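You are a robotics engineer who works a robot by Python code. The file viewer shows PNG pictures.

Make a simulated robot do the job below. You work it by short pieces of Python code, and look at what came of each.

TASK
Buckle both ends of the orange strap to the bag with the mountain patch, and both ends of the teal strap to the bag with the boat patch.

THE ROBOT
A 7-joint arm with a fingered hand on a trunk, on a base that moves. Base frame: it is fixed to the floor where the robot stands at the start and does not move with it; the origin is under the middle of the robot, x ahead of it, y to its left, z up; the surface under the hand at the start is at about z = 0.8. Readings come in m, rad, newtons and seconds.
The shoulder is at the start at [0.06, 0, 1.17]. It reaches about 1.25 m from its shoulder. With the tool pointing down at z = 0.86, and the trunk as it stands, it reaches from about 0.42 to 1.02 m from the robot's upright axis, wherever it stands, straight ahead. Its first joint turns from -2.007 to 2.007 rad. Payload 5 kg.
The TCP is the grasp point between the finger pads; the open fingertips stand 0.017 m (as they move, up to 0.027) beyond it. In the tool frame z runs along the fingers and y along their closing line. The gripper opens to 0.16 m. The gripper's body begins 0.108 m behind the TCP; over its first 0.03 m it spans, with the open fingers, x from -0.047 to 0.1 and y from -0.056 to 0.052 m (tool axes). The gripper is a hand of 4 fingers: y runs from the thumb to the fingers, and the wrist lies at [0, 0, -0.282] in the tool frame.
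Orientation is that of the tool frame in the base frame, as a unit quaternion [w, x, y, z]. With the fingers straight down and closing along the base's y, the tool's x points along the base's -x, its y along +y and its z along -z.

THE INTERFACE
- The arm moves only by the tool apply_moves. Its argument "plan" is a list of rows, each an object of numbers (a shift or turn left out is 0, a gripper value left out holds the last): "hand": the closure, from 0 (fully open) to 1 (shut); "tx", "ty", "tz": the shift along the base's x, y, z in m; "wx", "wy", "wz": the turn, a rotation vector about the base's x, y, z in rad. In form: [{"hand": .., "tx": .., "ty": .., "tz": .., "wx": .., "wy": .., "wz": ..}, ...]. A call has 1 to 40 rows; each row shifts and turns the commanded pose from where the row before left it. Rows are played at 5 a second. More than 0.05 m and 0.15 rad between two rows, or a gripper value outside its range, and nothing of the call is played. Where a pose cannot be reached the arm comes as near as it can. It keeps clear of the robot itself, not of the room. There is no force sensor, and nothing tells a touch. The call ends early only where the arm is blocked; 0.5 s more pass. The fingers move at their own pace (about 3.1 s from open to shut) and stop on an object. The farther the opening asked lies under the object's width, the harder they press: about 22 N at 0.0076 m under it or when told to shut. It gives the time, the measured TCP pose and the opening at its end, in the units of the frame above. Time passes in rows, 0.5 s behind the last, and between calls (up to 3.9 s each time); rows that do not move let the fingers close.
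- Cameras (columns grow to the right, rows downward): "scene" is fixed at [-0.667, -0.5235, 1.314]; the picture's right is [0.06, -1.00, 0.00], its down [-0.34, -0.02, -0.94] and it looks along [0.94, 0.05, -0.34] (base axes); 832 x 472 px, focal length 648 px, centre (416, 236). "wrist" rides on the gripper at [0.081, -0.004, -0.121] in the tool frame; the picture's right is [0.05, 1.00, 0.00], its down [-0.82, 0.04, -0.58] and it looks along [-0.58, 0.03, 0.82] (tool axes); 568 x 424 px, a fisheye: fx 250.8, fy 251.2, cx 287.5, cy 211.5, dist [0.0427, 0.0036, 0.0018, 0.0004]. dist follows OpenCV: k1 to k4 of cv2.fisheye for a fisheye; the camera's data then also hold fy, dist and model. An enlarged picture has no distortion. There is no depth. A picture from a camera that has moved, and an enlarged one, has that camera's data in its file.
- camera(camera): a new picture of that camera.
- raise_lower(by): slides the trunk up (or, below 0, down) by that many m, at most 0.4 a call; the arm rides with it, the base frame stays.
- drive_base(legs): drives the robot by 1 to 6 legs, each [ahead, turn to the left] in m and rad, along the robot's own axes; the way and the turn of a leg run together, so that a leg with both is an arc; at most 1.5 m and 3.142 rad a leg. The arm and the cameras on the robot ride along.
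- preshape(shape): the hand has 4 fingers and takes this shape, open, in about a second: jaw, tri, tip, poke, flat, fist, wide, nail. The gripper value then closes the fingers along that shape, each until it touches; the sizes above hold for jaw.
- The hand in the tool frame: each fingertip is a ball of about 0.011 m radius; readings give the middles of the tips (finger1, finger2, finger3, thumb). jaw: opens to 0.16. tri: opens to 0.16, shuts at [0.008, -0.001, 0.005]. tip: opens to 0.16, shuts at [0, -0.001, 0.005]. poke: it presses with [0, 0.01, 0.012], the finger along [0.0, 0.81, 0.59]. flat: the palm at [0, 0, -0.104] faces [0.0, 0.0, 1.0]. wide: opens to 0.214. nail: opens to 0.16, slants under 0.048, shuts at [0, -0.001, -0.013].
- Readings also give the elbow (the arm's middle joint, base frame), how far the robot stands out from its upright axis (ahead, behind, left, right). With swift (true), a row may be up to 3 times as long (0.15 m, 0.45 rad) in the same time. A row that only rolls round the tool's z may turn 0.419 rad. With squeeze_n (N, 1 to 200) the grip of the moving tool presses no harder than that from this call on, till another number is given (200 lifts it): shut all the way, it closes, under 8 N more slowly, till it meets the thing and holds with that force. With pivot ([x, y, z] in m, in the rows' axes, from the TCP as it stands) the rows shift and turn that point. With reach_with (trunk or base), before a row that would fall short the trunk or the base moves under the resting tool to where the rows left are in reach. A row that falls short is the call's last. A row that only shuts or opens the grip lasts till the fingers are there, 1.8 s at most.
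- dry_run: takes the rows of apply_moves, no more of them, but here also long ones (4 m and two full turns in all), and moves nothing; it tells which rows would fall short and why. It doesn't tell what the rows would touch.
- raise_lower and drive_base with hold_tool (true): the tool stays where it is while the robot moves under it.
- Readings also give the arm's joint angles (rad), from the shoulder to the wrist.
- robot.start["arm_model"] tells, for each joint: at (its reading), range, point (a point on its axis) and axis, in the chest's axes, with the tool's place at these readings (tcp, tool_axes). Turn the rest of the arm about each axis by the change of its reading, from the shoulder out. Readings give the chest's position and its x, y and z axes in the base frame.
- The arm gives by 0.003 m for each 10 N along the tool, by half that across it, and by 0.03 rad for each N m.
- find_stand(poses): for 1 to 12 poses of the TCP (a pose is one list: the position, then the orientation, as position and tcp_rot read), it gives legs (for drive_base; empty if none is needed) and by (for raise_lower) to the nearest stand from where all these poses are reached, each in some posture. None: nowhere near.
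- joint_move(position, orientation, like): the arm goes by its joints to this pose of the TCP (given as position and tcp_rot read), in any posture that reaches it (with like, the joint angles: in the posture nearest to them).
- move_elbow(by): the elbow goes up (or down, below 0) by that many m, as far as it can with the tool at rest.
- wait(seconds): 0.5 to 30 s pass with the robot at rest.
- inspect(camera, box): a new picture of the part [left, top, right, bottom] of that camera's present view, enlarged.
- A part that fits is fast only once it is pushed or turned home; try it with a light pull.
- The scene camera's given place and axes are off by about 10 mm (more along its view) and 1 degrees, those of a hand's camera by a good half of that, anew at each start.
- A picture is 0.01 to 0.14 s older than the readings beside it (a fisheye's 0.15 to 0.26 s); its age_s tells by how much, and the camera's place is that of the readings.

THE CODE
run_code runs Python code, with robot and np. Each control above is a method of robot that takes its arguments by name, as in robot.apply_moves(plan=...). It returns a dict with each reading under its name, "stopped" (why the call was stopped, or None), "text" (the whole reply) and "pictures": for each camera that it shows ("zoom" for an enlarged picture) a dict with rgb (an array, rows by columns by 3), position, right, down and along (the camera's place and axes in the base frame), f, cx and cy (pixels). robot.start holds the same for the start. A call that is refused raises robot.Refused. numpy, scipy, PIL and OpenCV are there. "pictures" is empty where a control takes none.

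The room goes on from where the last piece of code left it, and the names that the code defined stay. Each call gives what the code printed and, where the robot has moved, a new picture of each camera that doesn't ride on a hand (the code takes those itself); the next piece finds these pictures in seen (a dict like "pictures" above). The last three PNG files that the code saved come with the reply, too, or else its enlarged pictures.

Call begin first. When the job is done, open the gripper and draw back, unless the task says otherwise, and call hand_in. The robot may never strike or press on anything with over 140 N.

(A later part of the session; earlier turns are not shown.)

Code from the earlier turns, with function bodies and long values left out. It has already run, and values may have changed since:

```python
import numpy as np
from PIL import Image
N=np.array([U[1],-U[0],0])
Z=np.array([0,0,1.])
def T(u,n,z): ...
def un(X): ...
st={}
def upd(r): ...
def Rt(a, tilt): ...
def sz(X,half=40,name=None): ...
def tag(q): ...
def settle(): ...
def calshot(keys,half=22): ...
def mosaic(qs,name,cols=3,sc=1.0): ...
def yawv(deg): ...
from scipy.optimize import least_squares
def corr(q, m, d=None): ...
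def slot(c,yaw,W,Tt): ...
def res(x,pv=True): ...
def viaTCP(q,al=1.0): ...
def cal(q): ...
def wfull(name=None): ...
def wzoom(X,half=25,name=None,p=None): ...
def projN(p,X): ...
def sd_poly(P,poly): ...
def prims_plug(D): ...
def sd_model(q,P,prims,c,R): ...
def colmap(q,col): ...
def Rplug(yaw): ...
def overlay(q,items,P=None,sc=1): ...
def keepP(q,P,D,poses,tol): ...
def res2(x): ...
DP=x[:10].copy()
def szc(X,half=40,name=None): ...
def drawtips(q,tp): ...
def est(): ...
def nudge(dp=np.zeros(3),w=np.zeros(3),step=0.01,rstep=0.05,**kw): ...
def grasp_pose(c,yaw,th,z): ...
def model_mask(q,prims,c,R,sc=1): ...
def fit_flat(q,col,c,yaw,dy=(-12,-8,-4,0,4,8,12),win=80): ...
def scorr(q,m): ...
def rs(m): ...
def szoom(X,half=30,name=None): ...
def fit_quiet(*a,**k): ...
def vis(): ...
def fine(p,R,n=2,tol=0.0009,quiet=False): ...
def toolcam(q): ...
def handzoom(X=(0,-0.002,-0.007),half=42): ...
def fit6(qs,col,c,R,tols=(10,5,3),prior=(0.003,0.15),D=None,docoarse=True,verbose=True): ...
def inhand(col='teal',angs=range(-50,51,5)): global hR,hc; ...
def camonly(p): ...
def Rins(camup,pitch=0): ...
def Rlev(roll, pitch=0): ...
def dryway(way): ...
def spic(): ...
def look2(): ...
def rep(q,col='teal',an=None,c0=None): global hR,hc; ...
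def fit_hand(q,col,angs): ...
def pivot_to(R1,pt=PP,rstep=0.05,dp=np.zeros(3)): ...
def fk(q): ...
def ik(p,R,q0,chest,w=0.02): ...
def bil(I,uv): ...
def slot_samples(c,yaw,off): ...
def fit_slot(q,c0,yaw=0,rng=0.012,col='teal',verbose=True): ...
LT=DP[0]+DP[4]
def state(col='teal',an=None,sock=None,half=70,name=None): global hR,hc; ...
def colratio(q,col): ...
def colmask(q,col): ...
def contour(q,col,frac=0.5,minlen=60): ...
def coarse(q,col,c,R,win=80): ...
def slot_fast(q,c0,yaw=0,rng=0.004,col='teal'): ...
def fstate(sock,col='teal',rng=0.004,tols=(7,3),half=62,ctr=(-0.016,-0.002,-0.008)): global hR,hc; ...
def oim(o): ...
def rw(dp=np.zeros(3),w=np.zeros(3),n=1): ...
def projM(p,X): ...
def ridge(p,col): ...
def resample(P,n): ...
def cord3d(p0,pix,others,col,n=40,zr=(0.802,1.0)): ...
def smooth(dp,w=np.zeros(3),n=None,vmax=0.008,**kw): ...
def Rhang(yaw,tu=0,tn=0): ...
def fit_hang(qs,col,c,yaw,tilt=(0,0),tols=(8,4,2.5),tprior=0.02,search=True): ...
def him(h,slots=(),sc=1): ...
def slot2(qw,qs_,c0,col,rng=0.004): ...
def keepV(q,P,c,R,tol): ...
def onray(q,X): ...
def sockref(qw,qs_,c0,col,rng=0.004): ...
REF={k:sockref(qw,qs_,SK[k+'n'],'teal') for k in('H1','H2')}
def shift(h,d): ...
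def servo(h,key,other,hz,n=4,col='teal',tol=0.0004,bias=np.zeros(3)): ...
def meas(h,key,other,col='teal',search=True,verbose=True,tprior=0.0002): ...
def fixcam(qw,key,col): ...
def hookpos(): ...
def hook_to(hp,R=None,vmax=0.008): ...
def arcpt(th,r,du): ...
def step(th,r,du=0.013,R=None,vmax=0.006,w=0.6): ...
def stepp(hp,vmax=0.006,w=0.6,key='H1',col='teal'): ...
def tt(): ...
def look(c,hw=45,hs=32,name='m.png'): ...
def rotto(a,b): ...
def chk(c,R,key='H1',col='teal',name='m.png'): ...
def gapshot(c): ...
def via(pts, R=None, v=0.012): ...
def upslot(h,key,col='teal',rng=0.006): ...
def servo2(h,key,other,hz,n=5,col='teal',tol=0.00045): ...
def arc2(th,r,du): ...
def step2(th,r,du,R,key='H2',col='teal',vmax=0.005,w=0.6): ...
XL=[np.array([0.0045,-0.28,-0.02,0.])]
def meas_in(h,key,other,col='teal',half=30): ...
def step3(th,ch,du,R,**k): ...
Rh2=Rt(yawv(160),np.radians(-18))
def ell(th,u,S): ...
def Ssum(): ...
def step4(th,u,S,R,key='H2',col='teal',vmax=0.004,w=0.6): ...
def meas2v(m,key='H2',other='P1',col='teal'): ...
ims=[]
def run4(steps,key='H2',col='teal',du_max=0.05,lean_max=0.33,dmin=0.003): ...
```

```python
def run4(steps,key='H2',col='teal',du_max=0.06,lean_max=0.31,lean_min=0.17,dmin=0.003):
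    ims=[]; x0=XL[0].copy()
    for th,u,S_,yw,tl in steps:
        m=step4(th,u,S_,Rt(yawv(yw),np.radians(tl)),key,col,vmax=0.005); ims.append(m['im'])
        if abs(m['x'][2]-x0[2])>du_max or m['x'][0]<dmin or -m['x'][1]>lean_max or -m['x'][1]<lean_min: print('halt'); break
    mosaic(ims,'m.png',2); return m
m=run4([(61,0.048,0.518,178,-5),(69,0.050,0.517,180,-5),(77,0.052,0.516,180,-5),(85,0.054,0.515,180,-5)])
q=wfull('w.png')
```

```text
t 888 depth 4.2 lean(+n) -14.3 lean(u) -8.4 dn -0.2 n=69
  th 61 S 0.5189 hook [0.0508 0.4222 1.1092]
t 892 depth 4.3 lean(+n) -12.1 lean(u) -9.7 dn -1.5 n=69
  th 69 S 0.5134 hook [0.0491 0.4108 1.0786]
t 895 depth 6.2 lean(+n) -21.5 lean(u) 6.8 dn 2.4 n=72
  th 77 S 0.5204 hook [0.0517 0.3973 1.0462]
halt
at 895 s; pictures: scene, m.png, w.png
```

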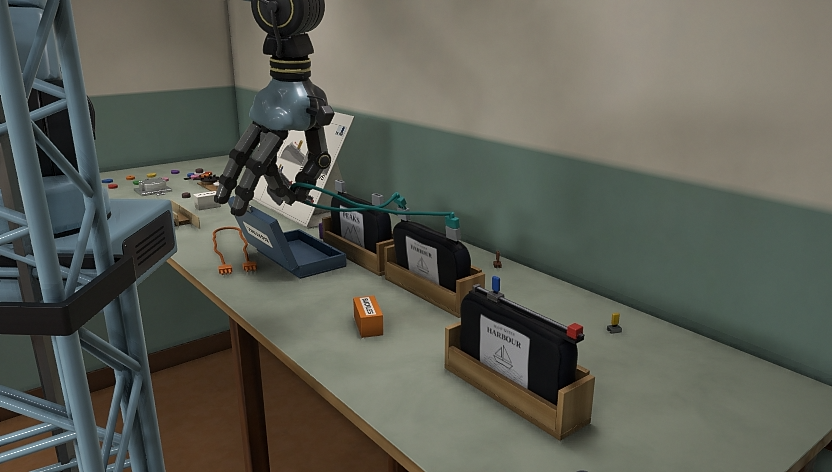

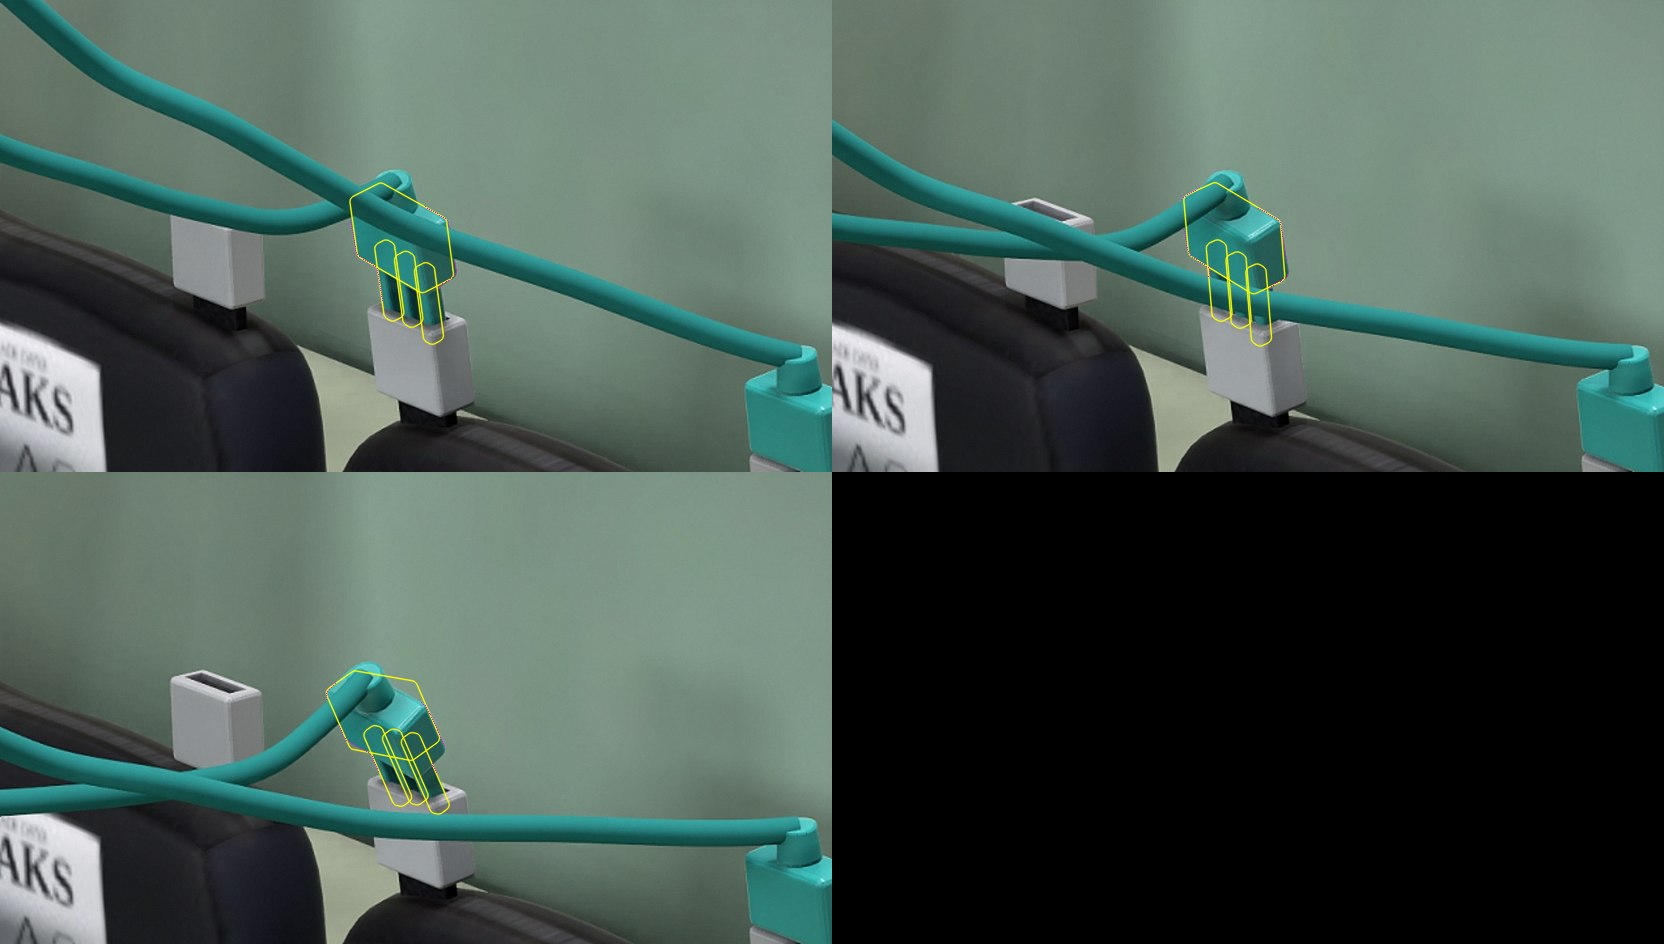

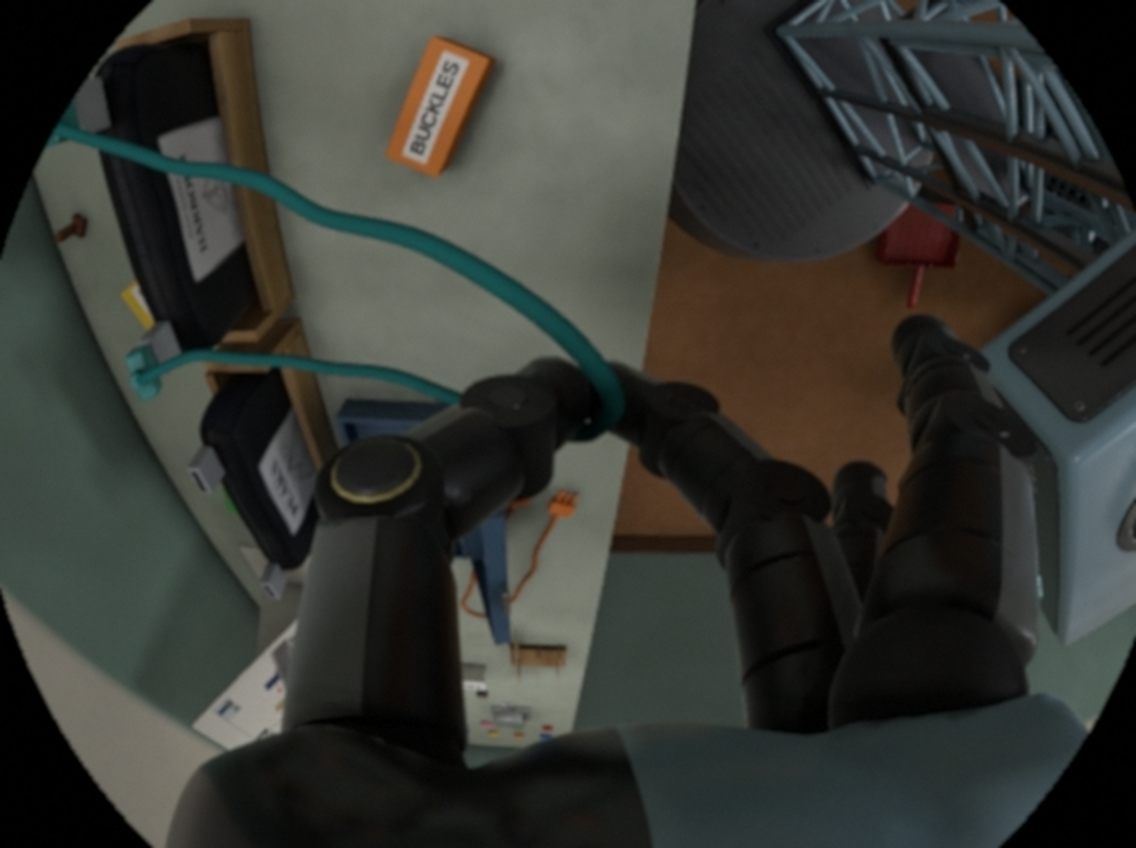

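```python
def refit(key='H2',col='teal',starts=None):
    qs_=szoom(REF[key]+Z*0.02,24); P=contour(qs_,col,minlen=30); pr=prims_plug(DP)
    def pose(x):
        R=Rhang(x[4],x[1],x[2]); return REF[key]+N*x[3]-Z*x[0]-R[:,0]*LT,R
    res=[]
    for tu in(-0.5,-0.3,-0.1):
      for tn in(0.16,0,-0.2):
        x=np.array([0.004,tu,tn,0,0])
        for tol in(14,6,3):
            K=keepV(qs_,P,*pose(x),tol); K=K[K[:,1]<projN(qs_,REF[key]+Z*0.003)[0][0,1]]
            if len(K)<20: break
            so=least_squares(lambda x: np.r_[sd_model(qs_,K,pr,*pose(x)),x[2]/0.2,x[3]/0.0005,x[4]/2,(x[0]-0.004)/0.001],x,x_scale=[1e-3,.02,.02,1e-3,1],loss='cauchy',max_nfev=12); x=so.x
        res.append((np.sum(np.abs(sd_model(qs_,P,pr,*pose(x)))<1.2),x,K))
    sc,x,K=max(res,key=lambda t:t[0]); c,R=pose(x); XL[0]=x[:4]
    print('t %.0f depth %.1f lean(+n) %.1f lean(u) %.1f dn %.1f yaw %.1f n=%d'%(st['r']['time'],x[0]*1000,np.degrees(x[1]),np.degrees(-x[2]),x[3]*1000,x[4],sc))
    return dict(c=c,R=R,x=x,im=overlay(qs_,[(pr,c,R)],K))
ims=[]
Rq=Rt(yawv(180),np.radians(-5))
z0=szoom(REF['H2']+Z*0.02,24)['rgb']; ims.append(z0)
for S_ in (0.513,0.508):
    hook_to(ell(77,0.052,S_),Rq,vmax=0.002); upd(robot.wait(seconds=0.6)); print('S',Ssum())
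    m=refit(); ims.append(m['im'])
    if m['x'][1]>-0.3: break
mosaic(ims,'m.png',2)
```

```text
S 0.5145989000674086
t 896 depth 2.6 lean(+n) -31.6 lean(u) -12.3 dn 0.7 yaw -5.0 n=134
S 0.5050606180604097
t 898 depth 2.7 lean(+n) -30.1 lean(u) -11.7 dn 0.8 yaw -4.8 n=137
at 898 s; pictures: scene, m.png
```

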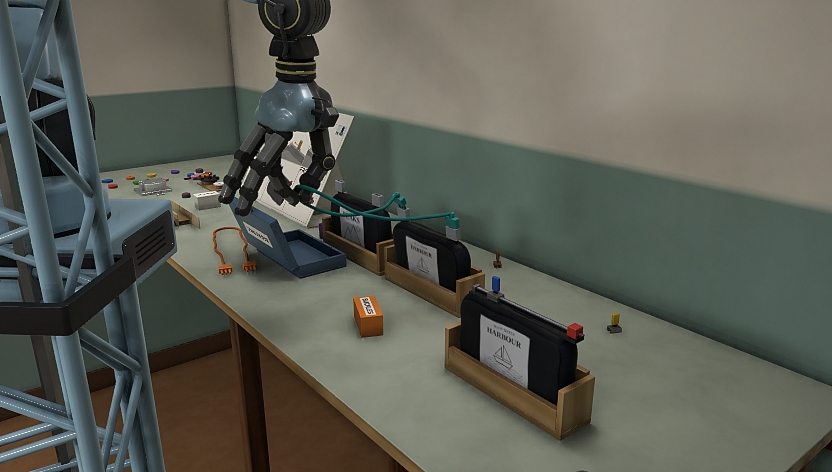

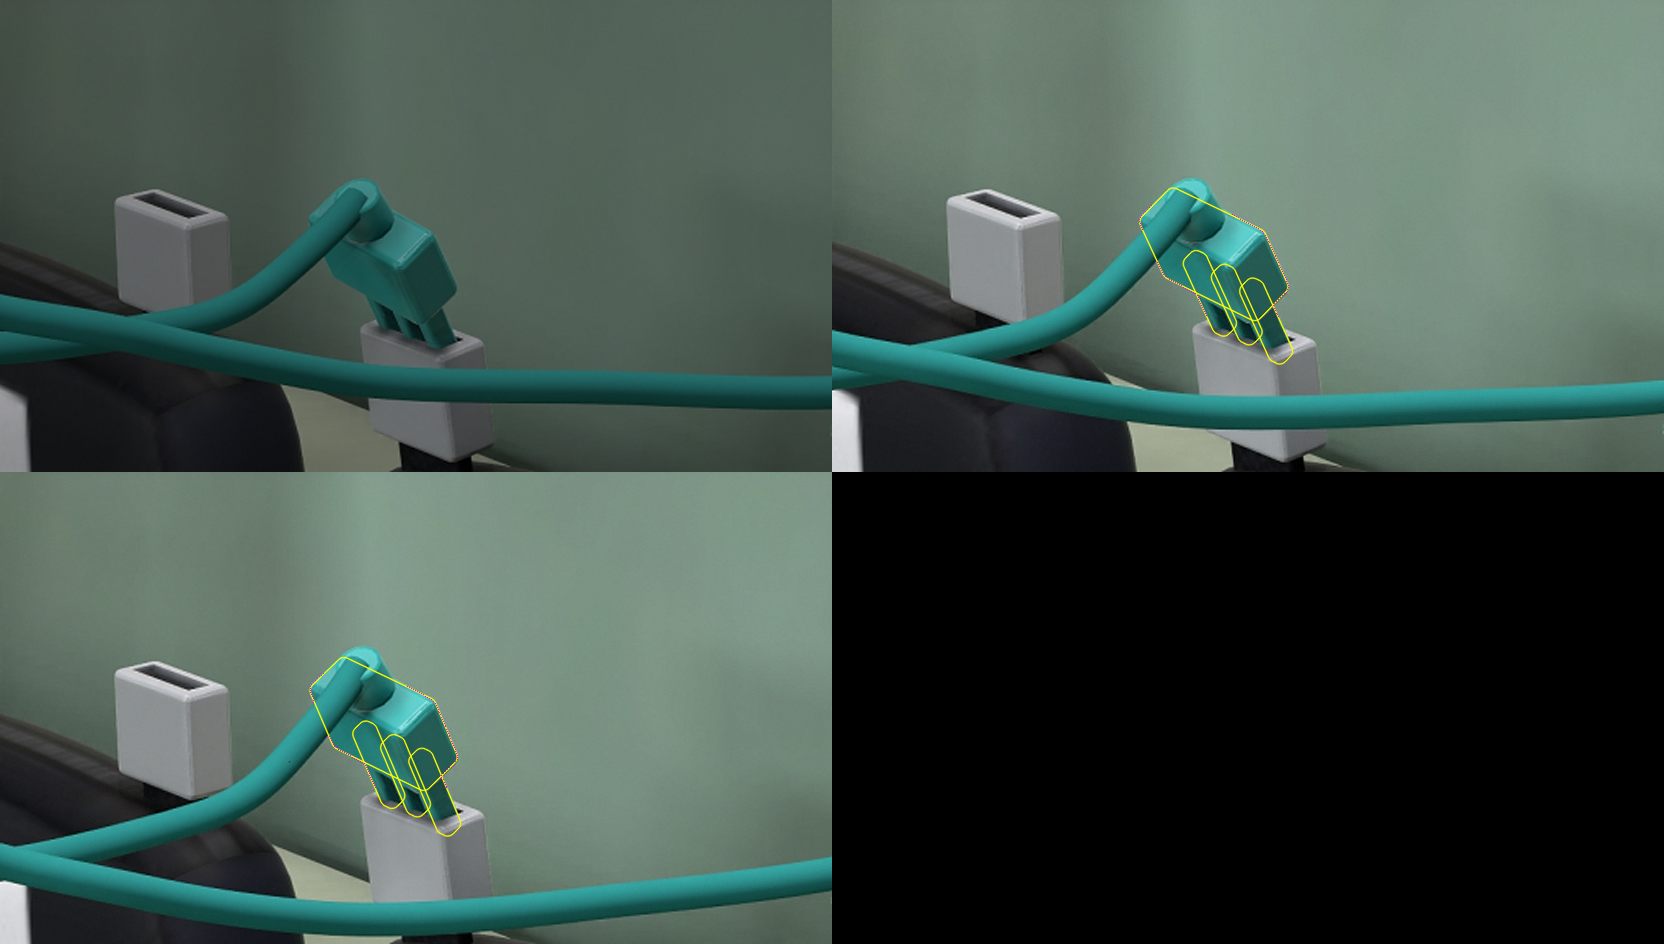

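```python
ims=[]
for th,S_ in ((74,0.497),(71,0.488),(68,0.478)):
    hook_to(ell(th,0.052,S_),Rq,vmax=0.003); upd(robot.wait(seconds=0.6)); print('S',Ssum())
    m=refit(); ims.append(m['im'])
    if m['x'][1]>-0.42: break
mosaic(ims,'m.png',2)
```

```text
S 0.49671544160458425
t 901 depth 3.5 lean(+n) -13.7 lean(u) -22.7 dn -0.5 yaw -4.5 n=150
at 901 s; pictures: scene, m.png
```

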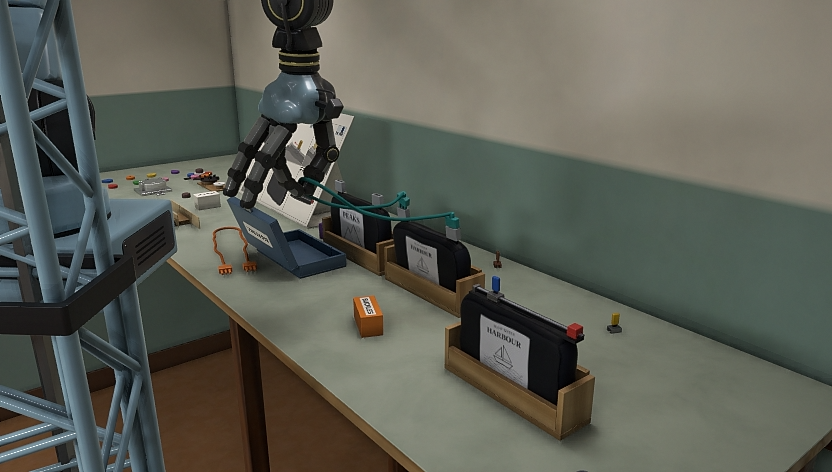

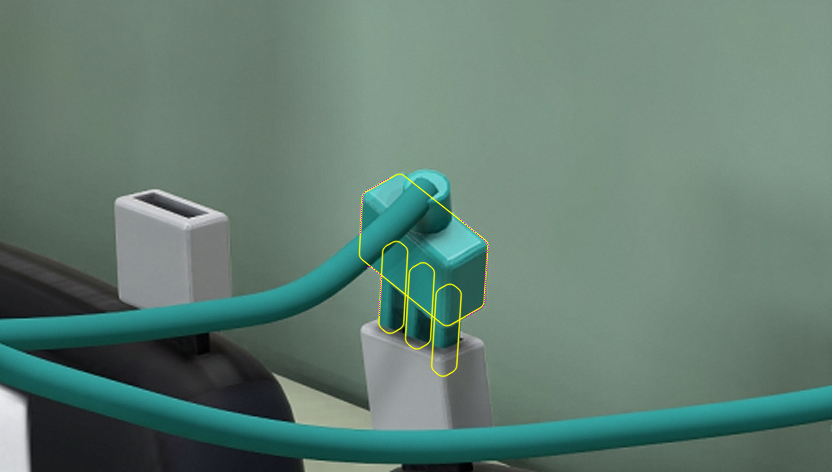

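```python
def refit(key='H2',col='teal',full=False):
    qs_=szoom(REF[key]+Z*0.02,24); P=contour(qs_,col,minlen=30); pr=prims_plug(DP)
    def pose(x):
        R=Rhang(x[4],x[1],x[2]); return REF[key]+N*x[3]-Z*x[0]-R[:,0]*LT,R
    res=[]; x0=XF[0]
    starts=[x0,x0+np.array([0,0.15,0,0,0]),x0-np.array([0,0.15,0,0,0]),x0*np.array([1,1,0.4,1,1])]
    if full: starts+=[np.array([0.004,tu,tn,0,0]) for tu in(-0.5,-0.3,-0.1) for tn in(0.3,0,-0.3)]
    for x in starts:
        for tol in(12,6,3):
            K=keepV(qs_,P,*pose(x),tol); K=K[K[:,1]<projN(qs_,REF[key]+Z*0.003)[0][0,1]]
            if len(K)<20: break
            so=least_squares(lambda x: np.r_[sd_model(qs_,K,pr,*pose(x)),x[2]/0.3,x[3]/0.0005,x[4]/2,(x[0]-0.004)/0.001],x,x_scale=[1e-3,.02,.02,1e-3,1],loss='cauchy',max_nfev=12); x=so.x
        res.append((np.sum(np.abs(sd_model(qs_,P,pr,*pose(x)))<1.2),x,K))
    sc,x,K=max(res,key=lambda t:t[0]); c,R=pose(x); XF[0]=x
    print('t %.0f depth %.1f lean(+n) %.1f lean(u) %.1f dn %.1f yaw %.1f n=%d'%(st['r']['time'],x[0]*1000,np.degrees(x[1]),np.degrees(-x[2]),x[3]*1000,x[4],sc))
    return dict(c=c,R=R,x=x,sc=sc,im=overlay(qs_,[(pr,c,R)],K))
XF=[m['x'].copy()]
def run5(steps,key='H2',col='teal',lo=0.12,hi=0.33,du=0.08):
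    ims=[]; x0=XF[0].copy()
    for th,u,S_ in steps:
        hook_to(ell(th,u,S_),Rq,vmax=0.004); upd(robot.wait(seconds=0.6))
        m=refit(key,col); ims.append(m['im']); print('  th',th,'S %.4f'%Ssum(),'hook',un(hookpos()))
        if not(lo<-m['x'][1]<hi) or abs(m['x'][2]-x0[2])>du or m['sc']<70: print('halt'); break
    mosaic(ims,'m.png',2); return m
m=run5([(80,0.054,0.498),(87,0.056,0.498),(94,0.058,0.498),(101,0.060,0.498)])
```

```text
t 904 depth 3.7 lean(+n) -14.4 lean(u) -23.0 dn -0.6 yaw -4.5 n=146
  th 80 S 0.4983 hook [0.0526 0.4061 1.0308]
t 907 depth 3.6 lean(+n) -14.9 lean(u) -23.4 dn -0.6 yaw -4.4 n=149
  th 87 S 0.4957 hook [0.0557 0.4047 1.0028]
t 910 depth 3.6 lean(+n) -15.8 lean(u) -23.6 dn -0.7 yaw -4.4 n=144
  th 94 S 0.4984 hook [0.0581 0.4039 0.9726]
t 913 depth 3.9 lean(+n) -13.6 lean(u) -23.2 dn -0.7 yaw -4.1 n=142
  th 101 S 0.4998 hook [0.0612 0.4072 0.946 ]
at 913 s; pictures: scene, m.png
```

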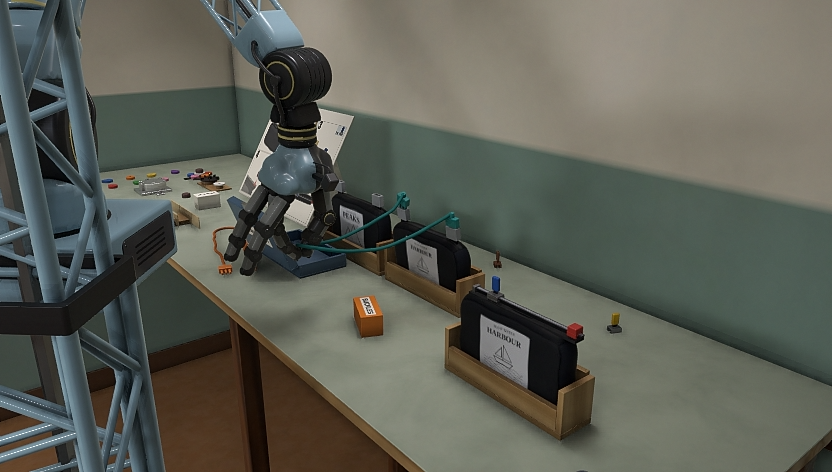

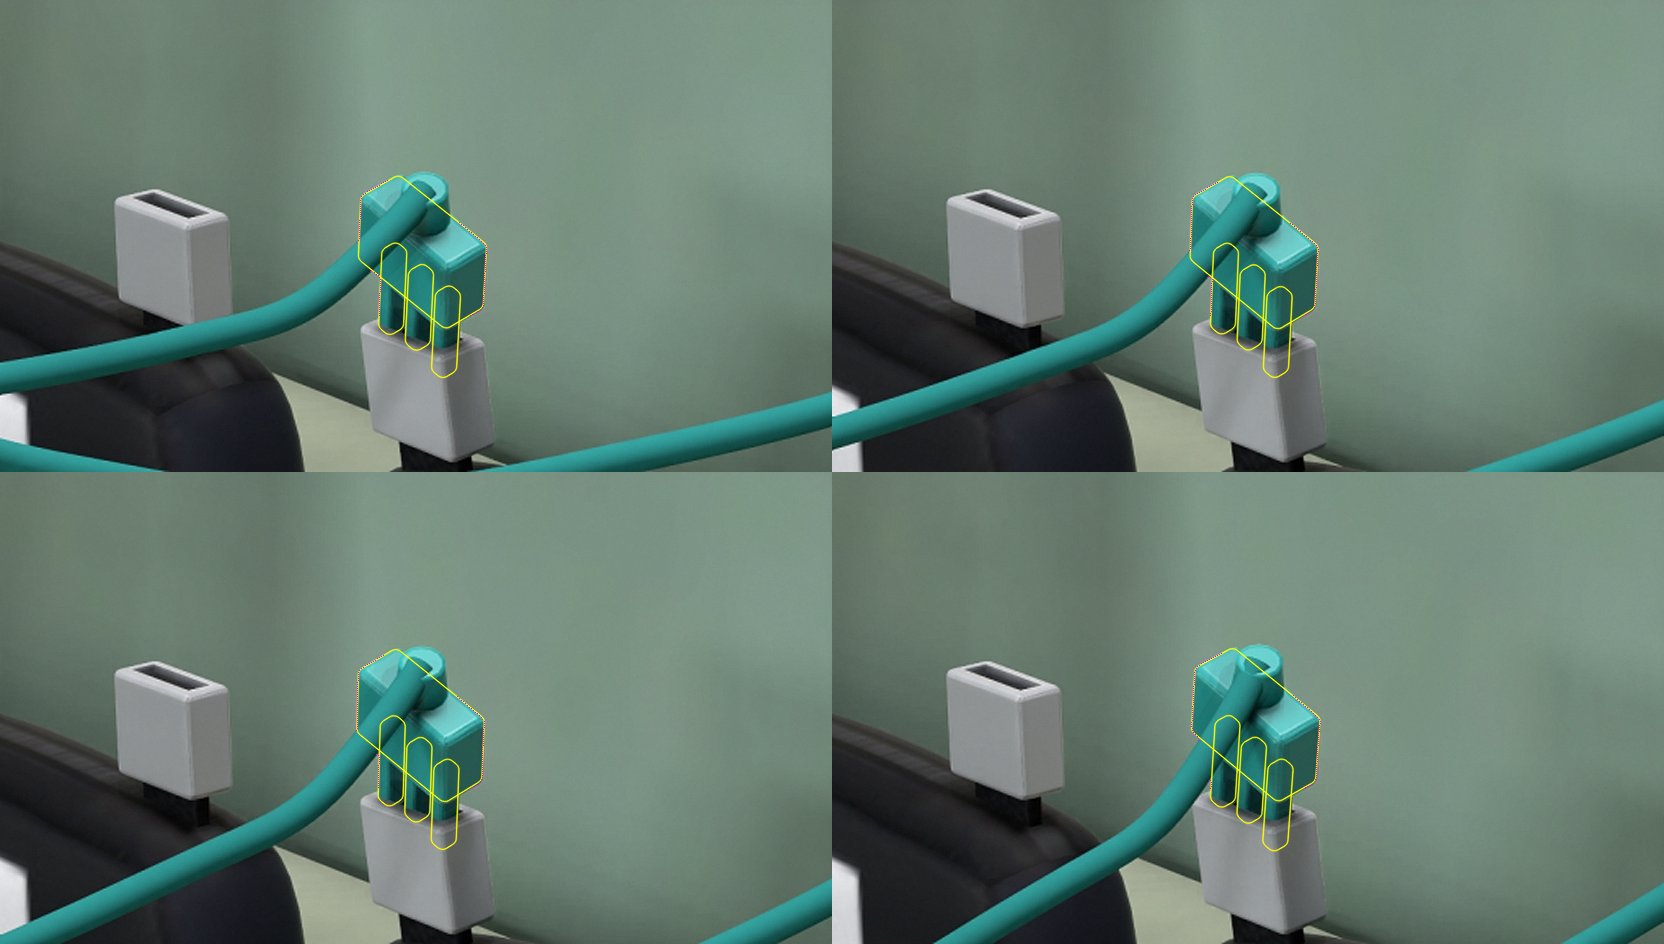

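```python
m=run5([(108,0.063,0.499),(115,0.065,0.500),(121,0.067,0.501),(126,0.068,0.502)])
q=wfull('w.png')
```

```text
t 917 depth 4.2 lean(+n) -13.7 lean(u) -22.9 dn -0.6 yaw -4.0 n=132
  th 108 S 0.4987 hook [0.0635 0.4155 0.9173]
t 920 depth 4.1 lean(+n) -11.3 lean(u) -23.8 dn -0.6 yaw -4.0 n=157
  th 115 S 0.4988 hook [0.065  0.4265 0.8901]
t 923 depth 4.1 lean(+n) -10.2 lean(u) -24.0 dn -0.4 yaw -3.8 n=158
  th 121 S 0.5057 hook [0.0662 0.4344 0.8679]
t 926 depth -0.4 lean(+n) 7.7 lean(u) -22.5 dn -3.3 yaw 1.6 n=73
  th 126 S 0.5002 hook [0.0676 0.4482 0.8527]
halt
at 926 s; pictures: scene, m.png, w.png
```

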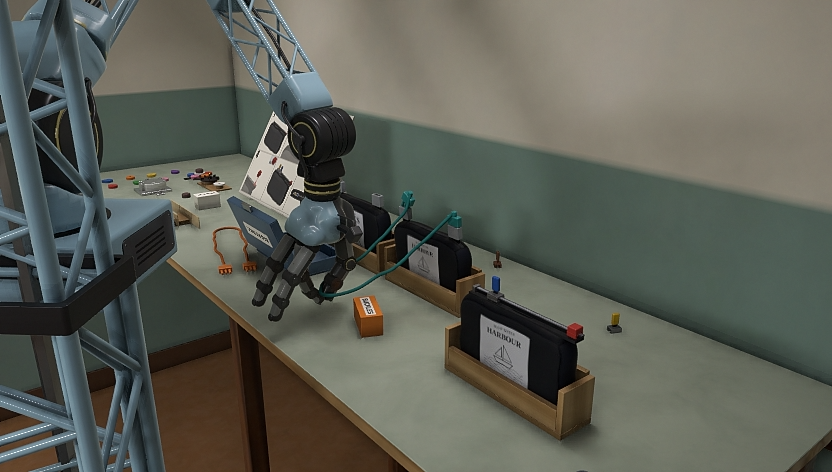

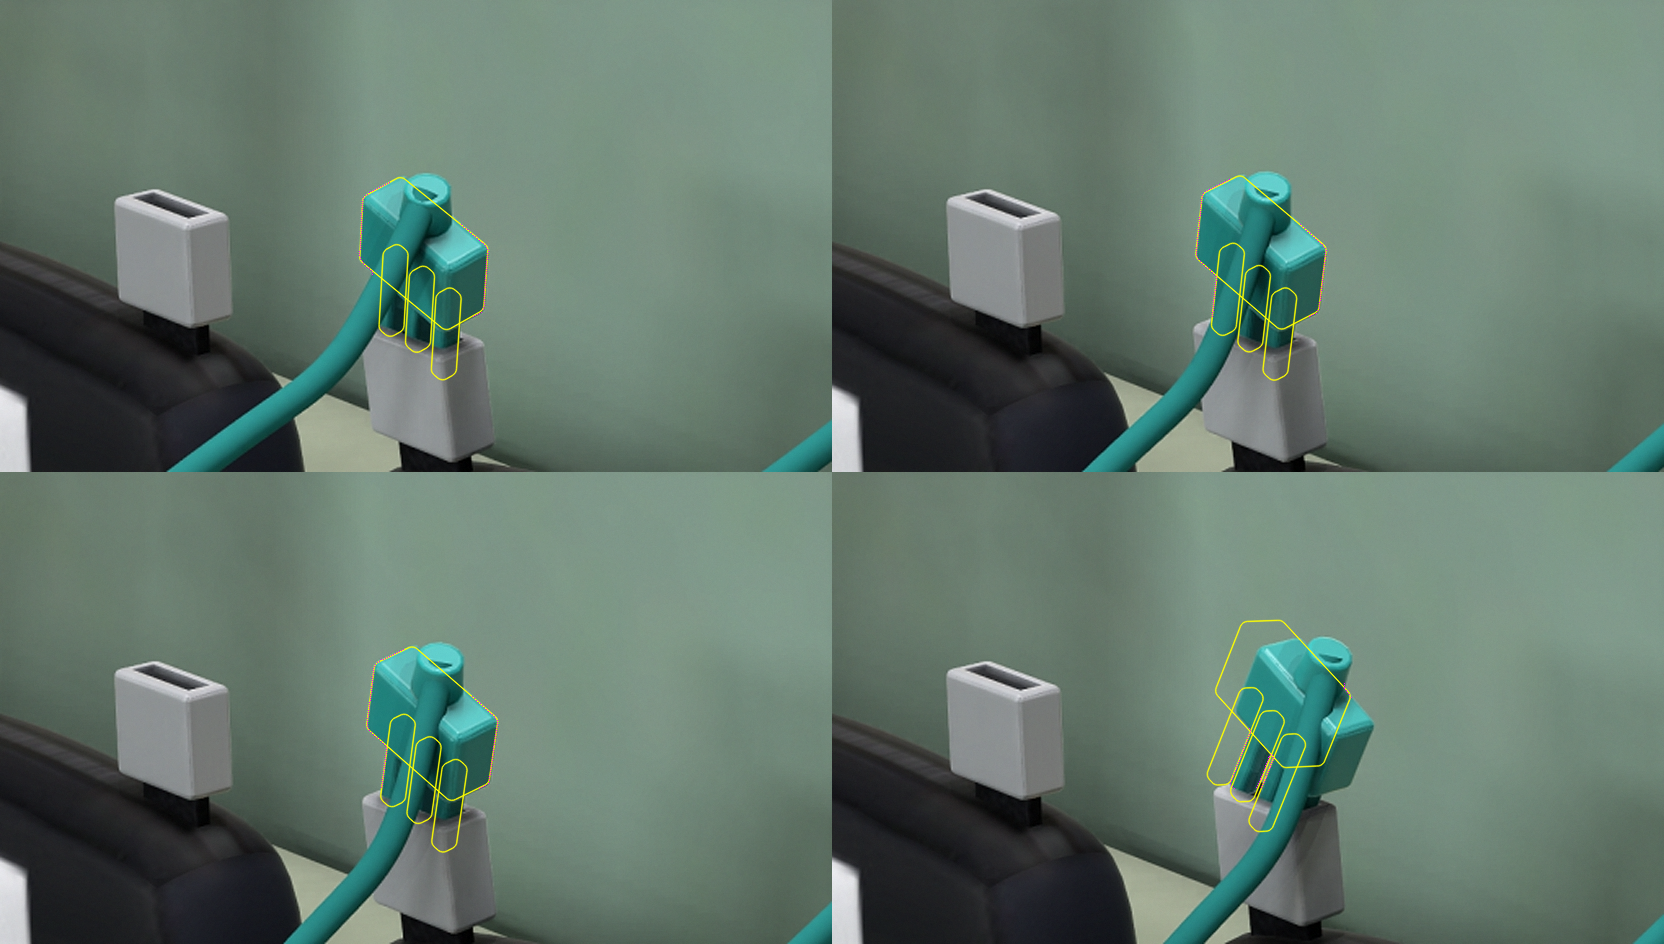

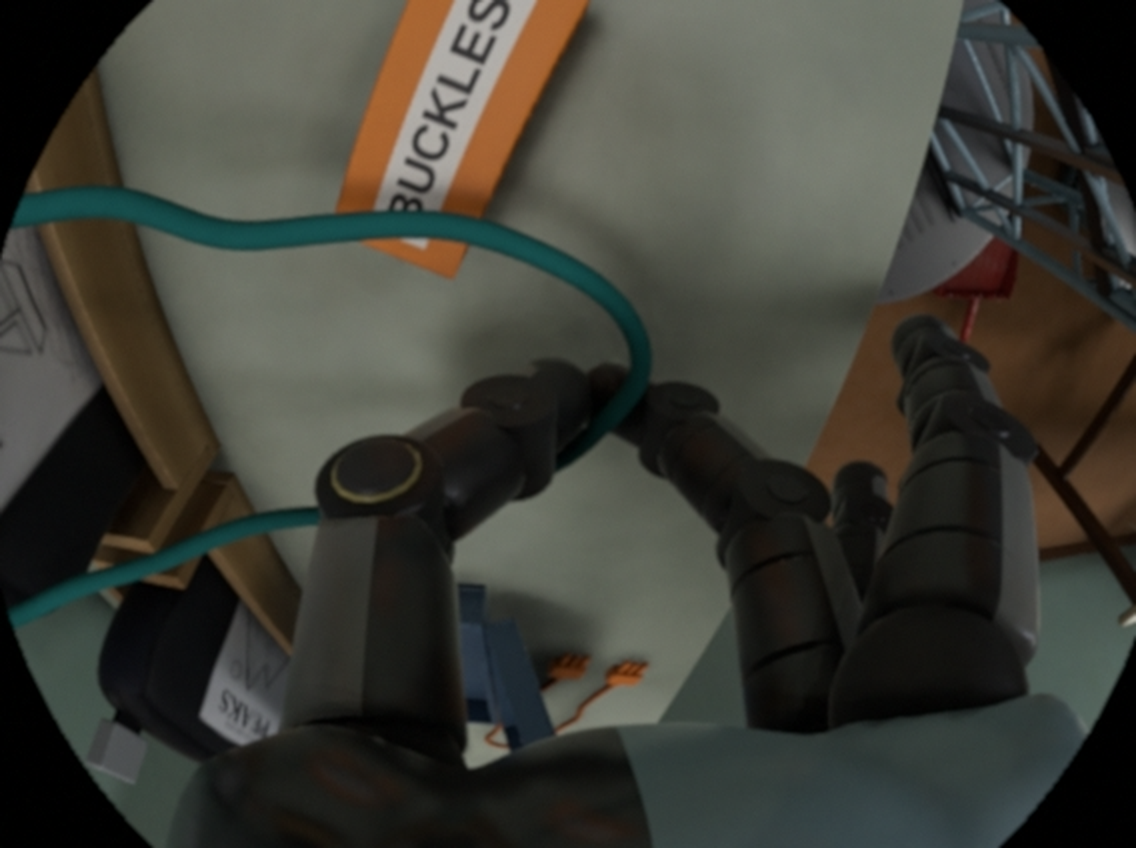

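```python
ims=[]
XF[0]=np.array([0.004,0.1,0.42,0.004,-3])
def refit(key='H2',col='teal',full=False):
    qs_=szoom(REF[key]+Z*0.02,24); P=contour(qs_,col,minlen=30); pr=prims_plug(DP)
    def pose(x):
        R=Rhang(x[4],x[1],x[2]); return REF[key]+N*x[3]-Z*x[0]-R[:,0]*LT,R
    res=[]; x0=XF[0]
    starts=[x0,x0+np.array([0,0.15,0,0,0]),x0-np.array([0,0.15,0,0,0]),x0*np.array([1,1,0.4,1,1]),np.array([0.004,-0.22,x0[2],0,-3])]
    if full: starts+=[np.array([0.004,tu,tn,0,0]) for tu in(-0.5,-0.3,-0.1) for tn in(0.3,0,-0.3)]
    for x in starts:
        for tol in(12,6,3):
            K=keepV(qs_,P,*pose(x),tol); K=K[K[:,1]<projN(qs_,REF[key]+Z*0.003)[0][0,1]]
            if len(K)<20: break
            so=least_squares(lambda x: np.r_[sd_model(qs_,K,pr,*pose(x)),x[2]/0.3,x[3]/0.002,x[4]/2,(x[0]-0.004)/0.001],x,x_scale=[1e-3,.02,.02,1e-3,1],loss='cauchy',max_nfev=12); x=so.x
        res.append((np.sum(np.abs(sd_model(qs_,P,pr,*pose(x)))<1.2),x,K))
    sc,x,K=max(res,key=lambda t:t[0]); c,R=pose(x); XF[0]=x
    print('t %.0f depth %.1f lean(+n) %.1f lean(u) %.1f dn %.1f yaw %.1f n=%d'%(st['r']['time'],x[0]*1000,np.degrees(x[1]),np.degrees(-x[2]),x[3]*1000,x[4],sc))
    return dict(c=c,R=R,x=x,sc=sc,im=overlay(qs_,[(pr,c,R)],K))
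for hp in (T(0.068,0.442,0.851),T(0.068,0.440,0.845)):
    hook_to(hp,Rq,vmax=0.002); upd(robot.wait(seconds=0.6)); m=refit(); ims.append(m['im']); print('S %.4f'%Ssum(),un(hookpos()))
    if m['x'][1]<-0.2: break
mosaic(ims,'m.png',2)
z=szoom(T(0.05,0.54,0.9),65); Image.fromarray(z['rgb']).resize((1664,944),Image.LANCZOS).save('z2.png')
```

```text
t 928 depth 3.6 lean(+n) -1.4 lean(u) -29.5 dn -1.2 yaw -4.1 n=181
S 0.5102 [0.0679 0.4433 0.8506]
t 930 depth 2.6 lean(+n) -1.8 lean(u) -38.8 dn -3.5 yaw -2.2 n=150
S 0.5215 [0.0688 0.4401 0.8451]
at 930 s; pictures: scene, m.png, z2.png
```

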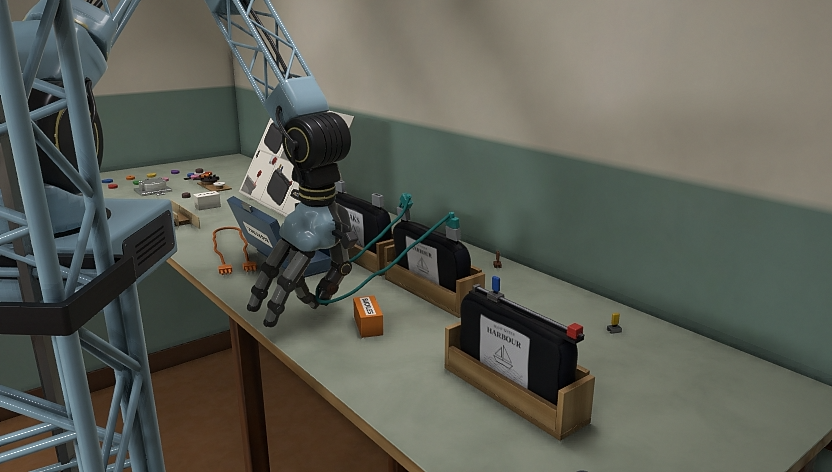

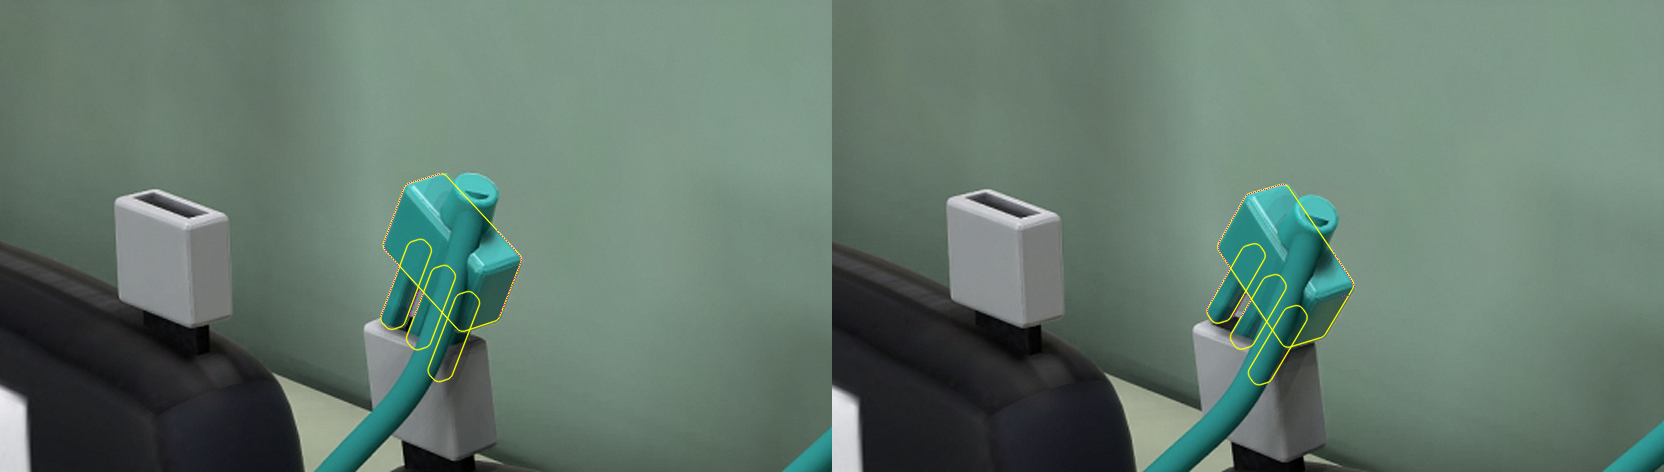

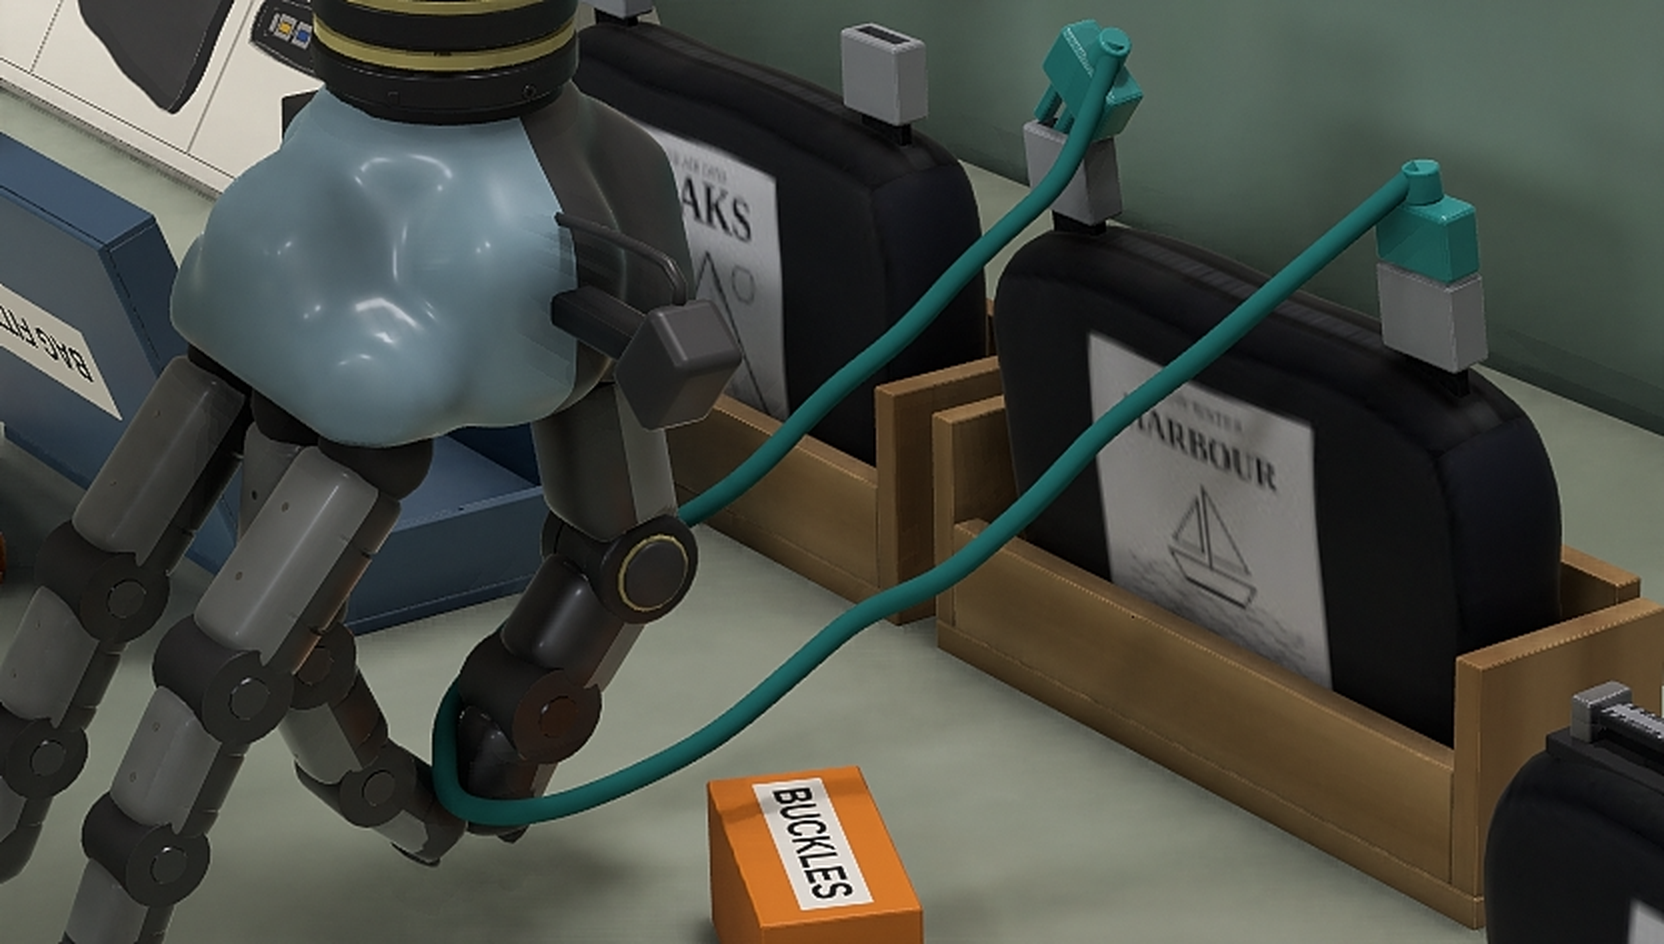

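```python
ims=[]
for th,u,S_ in ((120,0.066,0.505),(100,0.062,0.498),(75,0.058,0.497),(50,0.056,0.508)):
    via([ell(th,u,S_)] if th>110 else [ell(th+12,u,S_),ell(th,u,S_)],Rq,v=0.008); upd(robot.wait(seconds=0.5))
    m=refit(); ims.append(m['im']); print('  th',th,'S %.4f'%Ssum())
mosaic(ims,'m.png',2)
```

```text
t 933 depth 2.3 lean(+n) -1.7 lean(u) -39.4 dn -3.0 yaw -1.8 n=152
  th 120 S 0.5054
t 938 depth 1.9 lean(+n) -1.5 lean(u) -40.3 dn -1.9 yaw -1.8 n=126
  th 100 S 0.4976
t 945 depth 2.1 lean(+n) -2.2 lean(u) -40.9 dn -3.3 yaw -1.8 n=134
  th 75 S 0.4979
t 950 depth 2.3 lean(+n) -7.4 lean(u) -41.3 dn -5.1 yaw -4.6 n=123
  th 50 S 0.5095
at 951 s; pictures: scene, m.png
```

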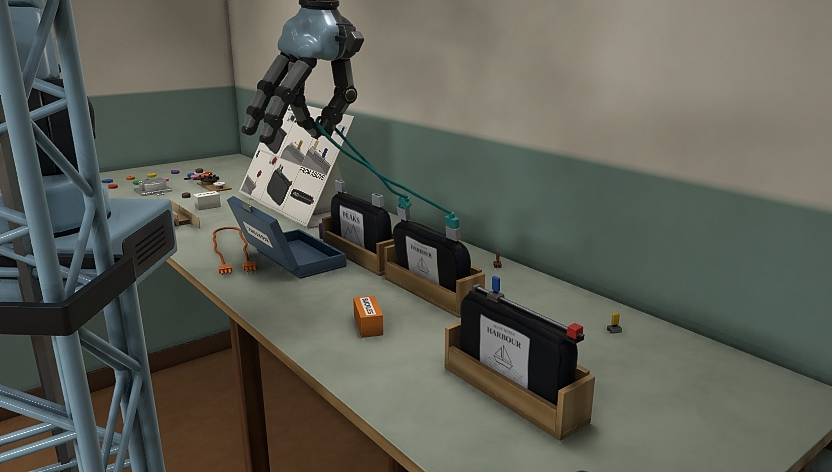

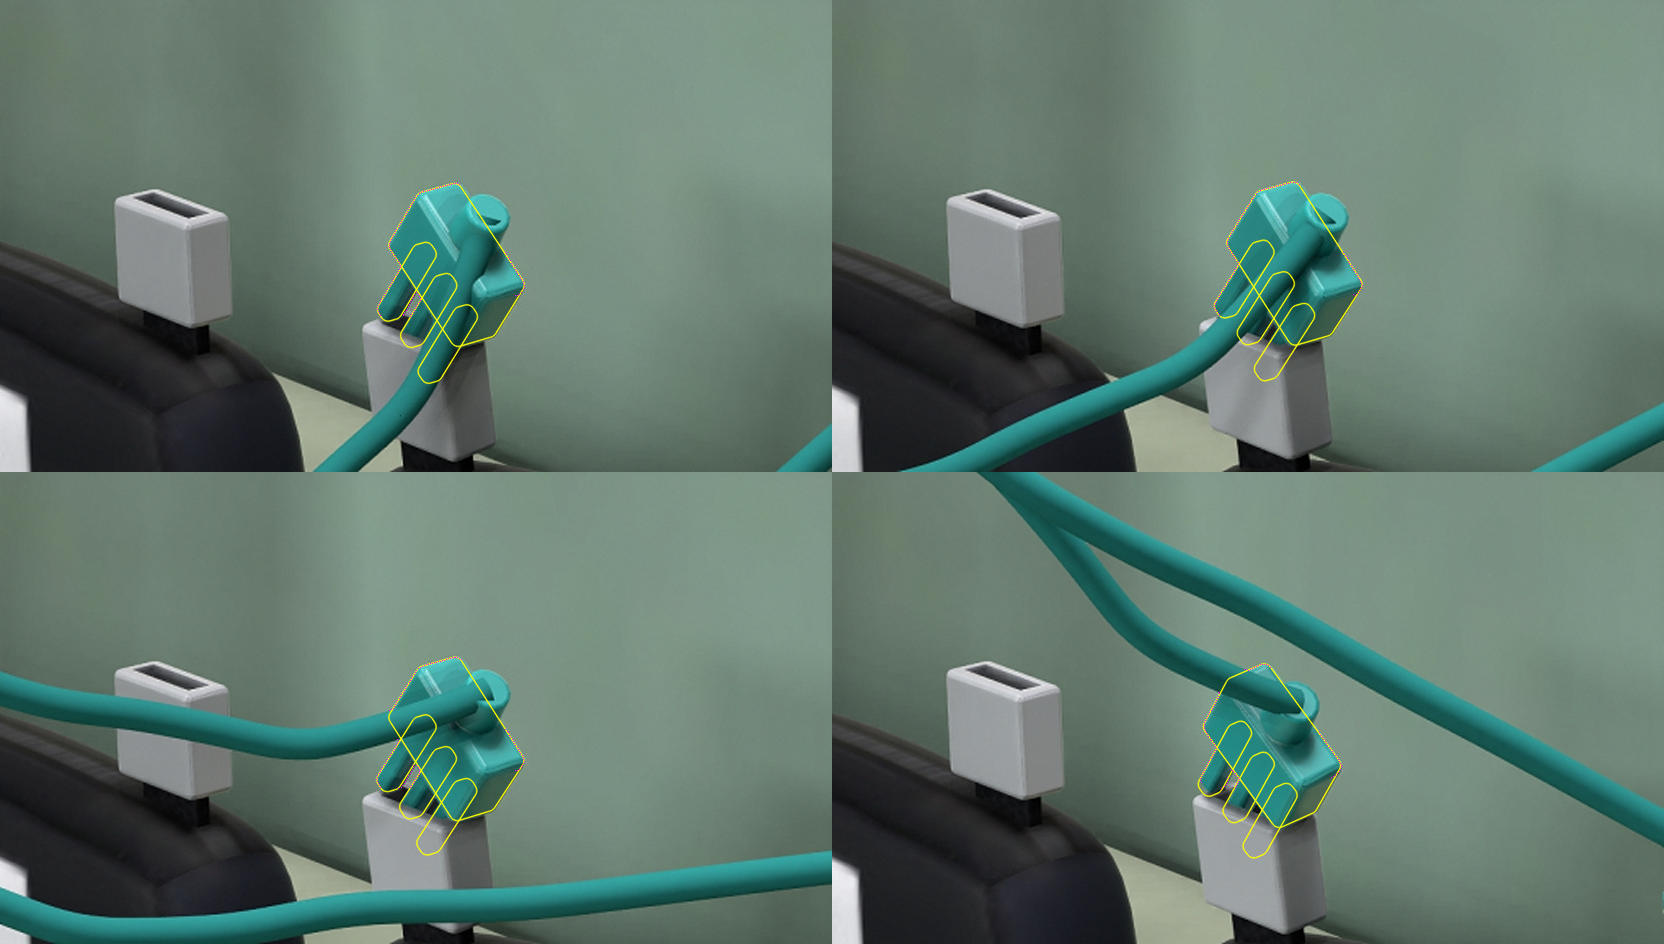

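```python
ims=[]
for th,u,S_,yw,tl in ((30,0.055,0.513,172,-10),(12,0.054,0.518,165,-15),(1,0.053,0.521,160,-18),(-1,0.053,0.526,160,-18)):
    via([ell(th+7,u,S_),ell(th,u,S_)] if th>0 else [ell(th,u,S_)],Rt(yawv(yw),np.radians(tl)),v=0.006); upd(robot.wait(seconds=0.6))
    m=refit(); ims.append(m['im']); print('  th',th,'S %.4f'%Ssum())
    if abs(m['x'][2])<0.15 or m['sc']<60: break
mosaic(ims,'m.png',2)
```

```text
t 960 depth 0.5 lean(+n) -14.6 lean(u) -30.1 dn -4.2 yaw -4.7 n=179
  th 30 S 0.5115
t 967 depth 0.5 lean(+n) -14.6 lean(u) -30.1 dn -4.2 yaw -4.7 n=0
  th 12 S 0.5172
at 968 s; pictures: scene, m.png
```

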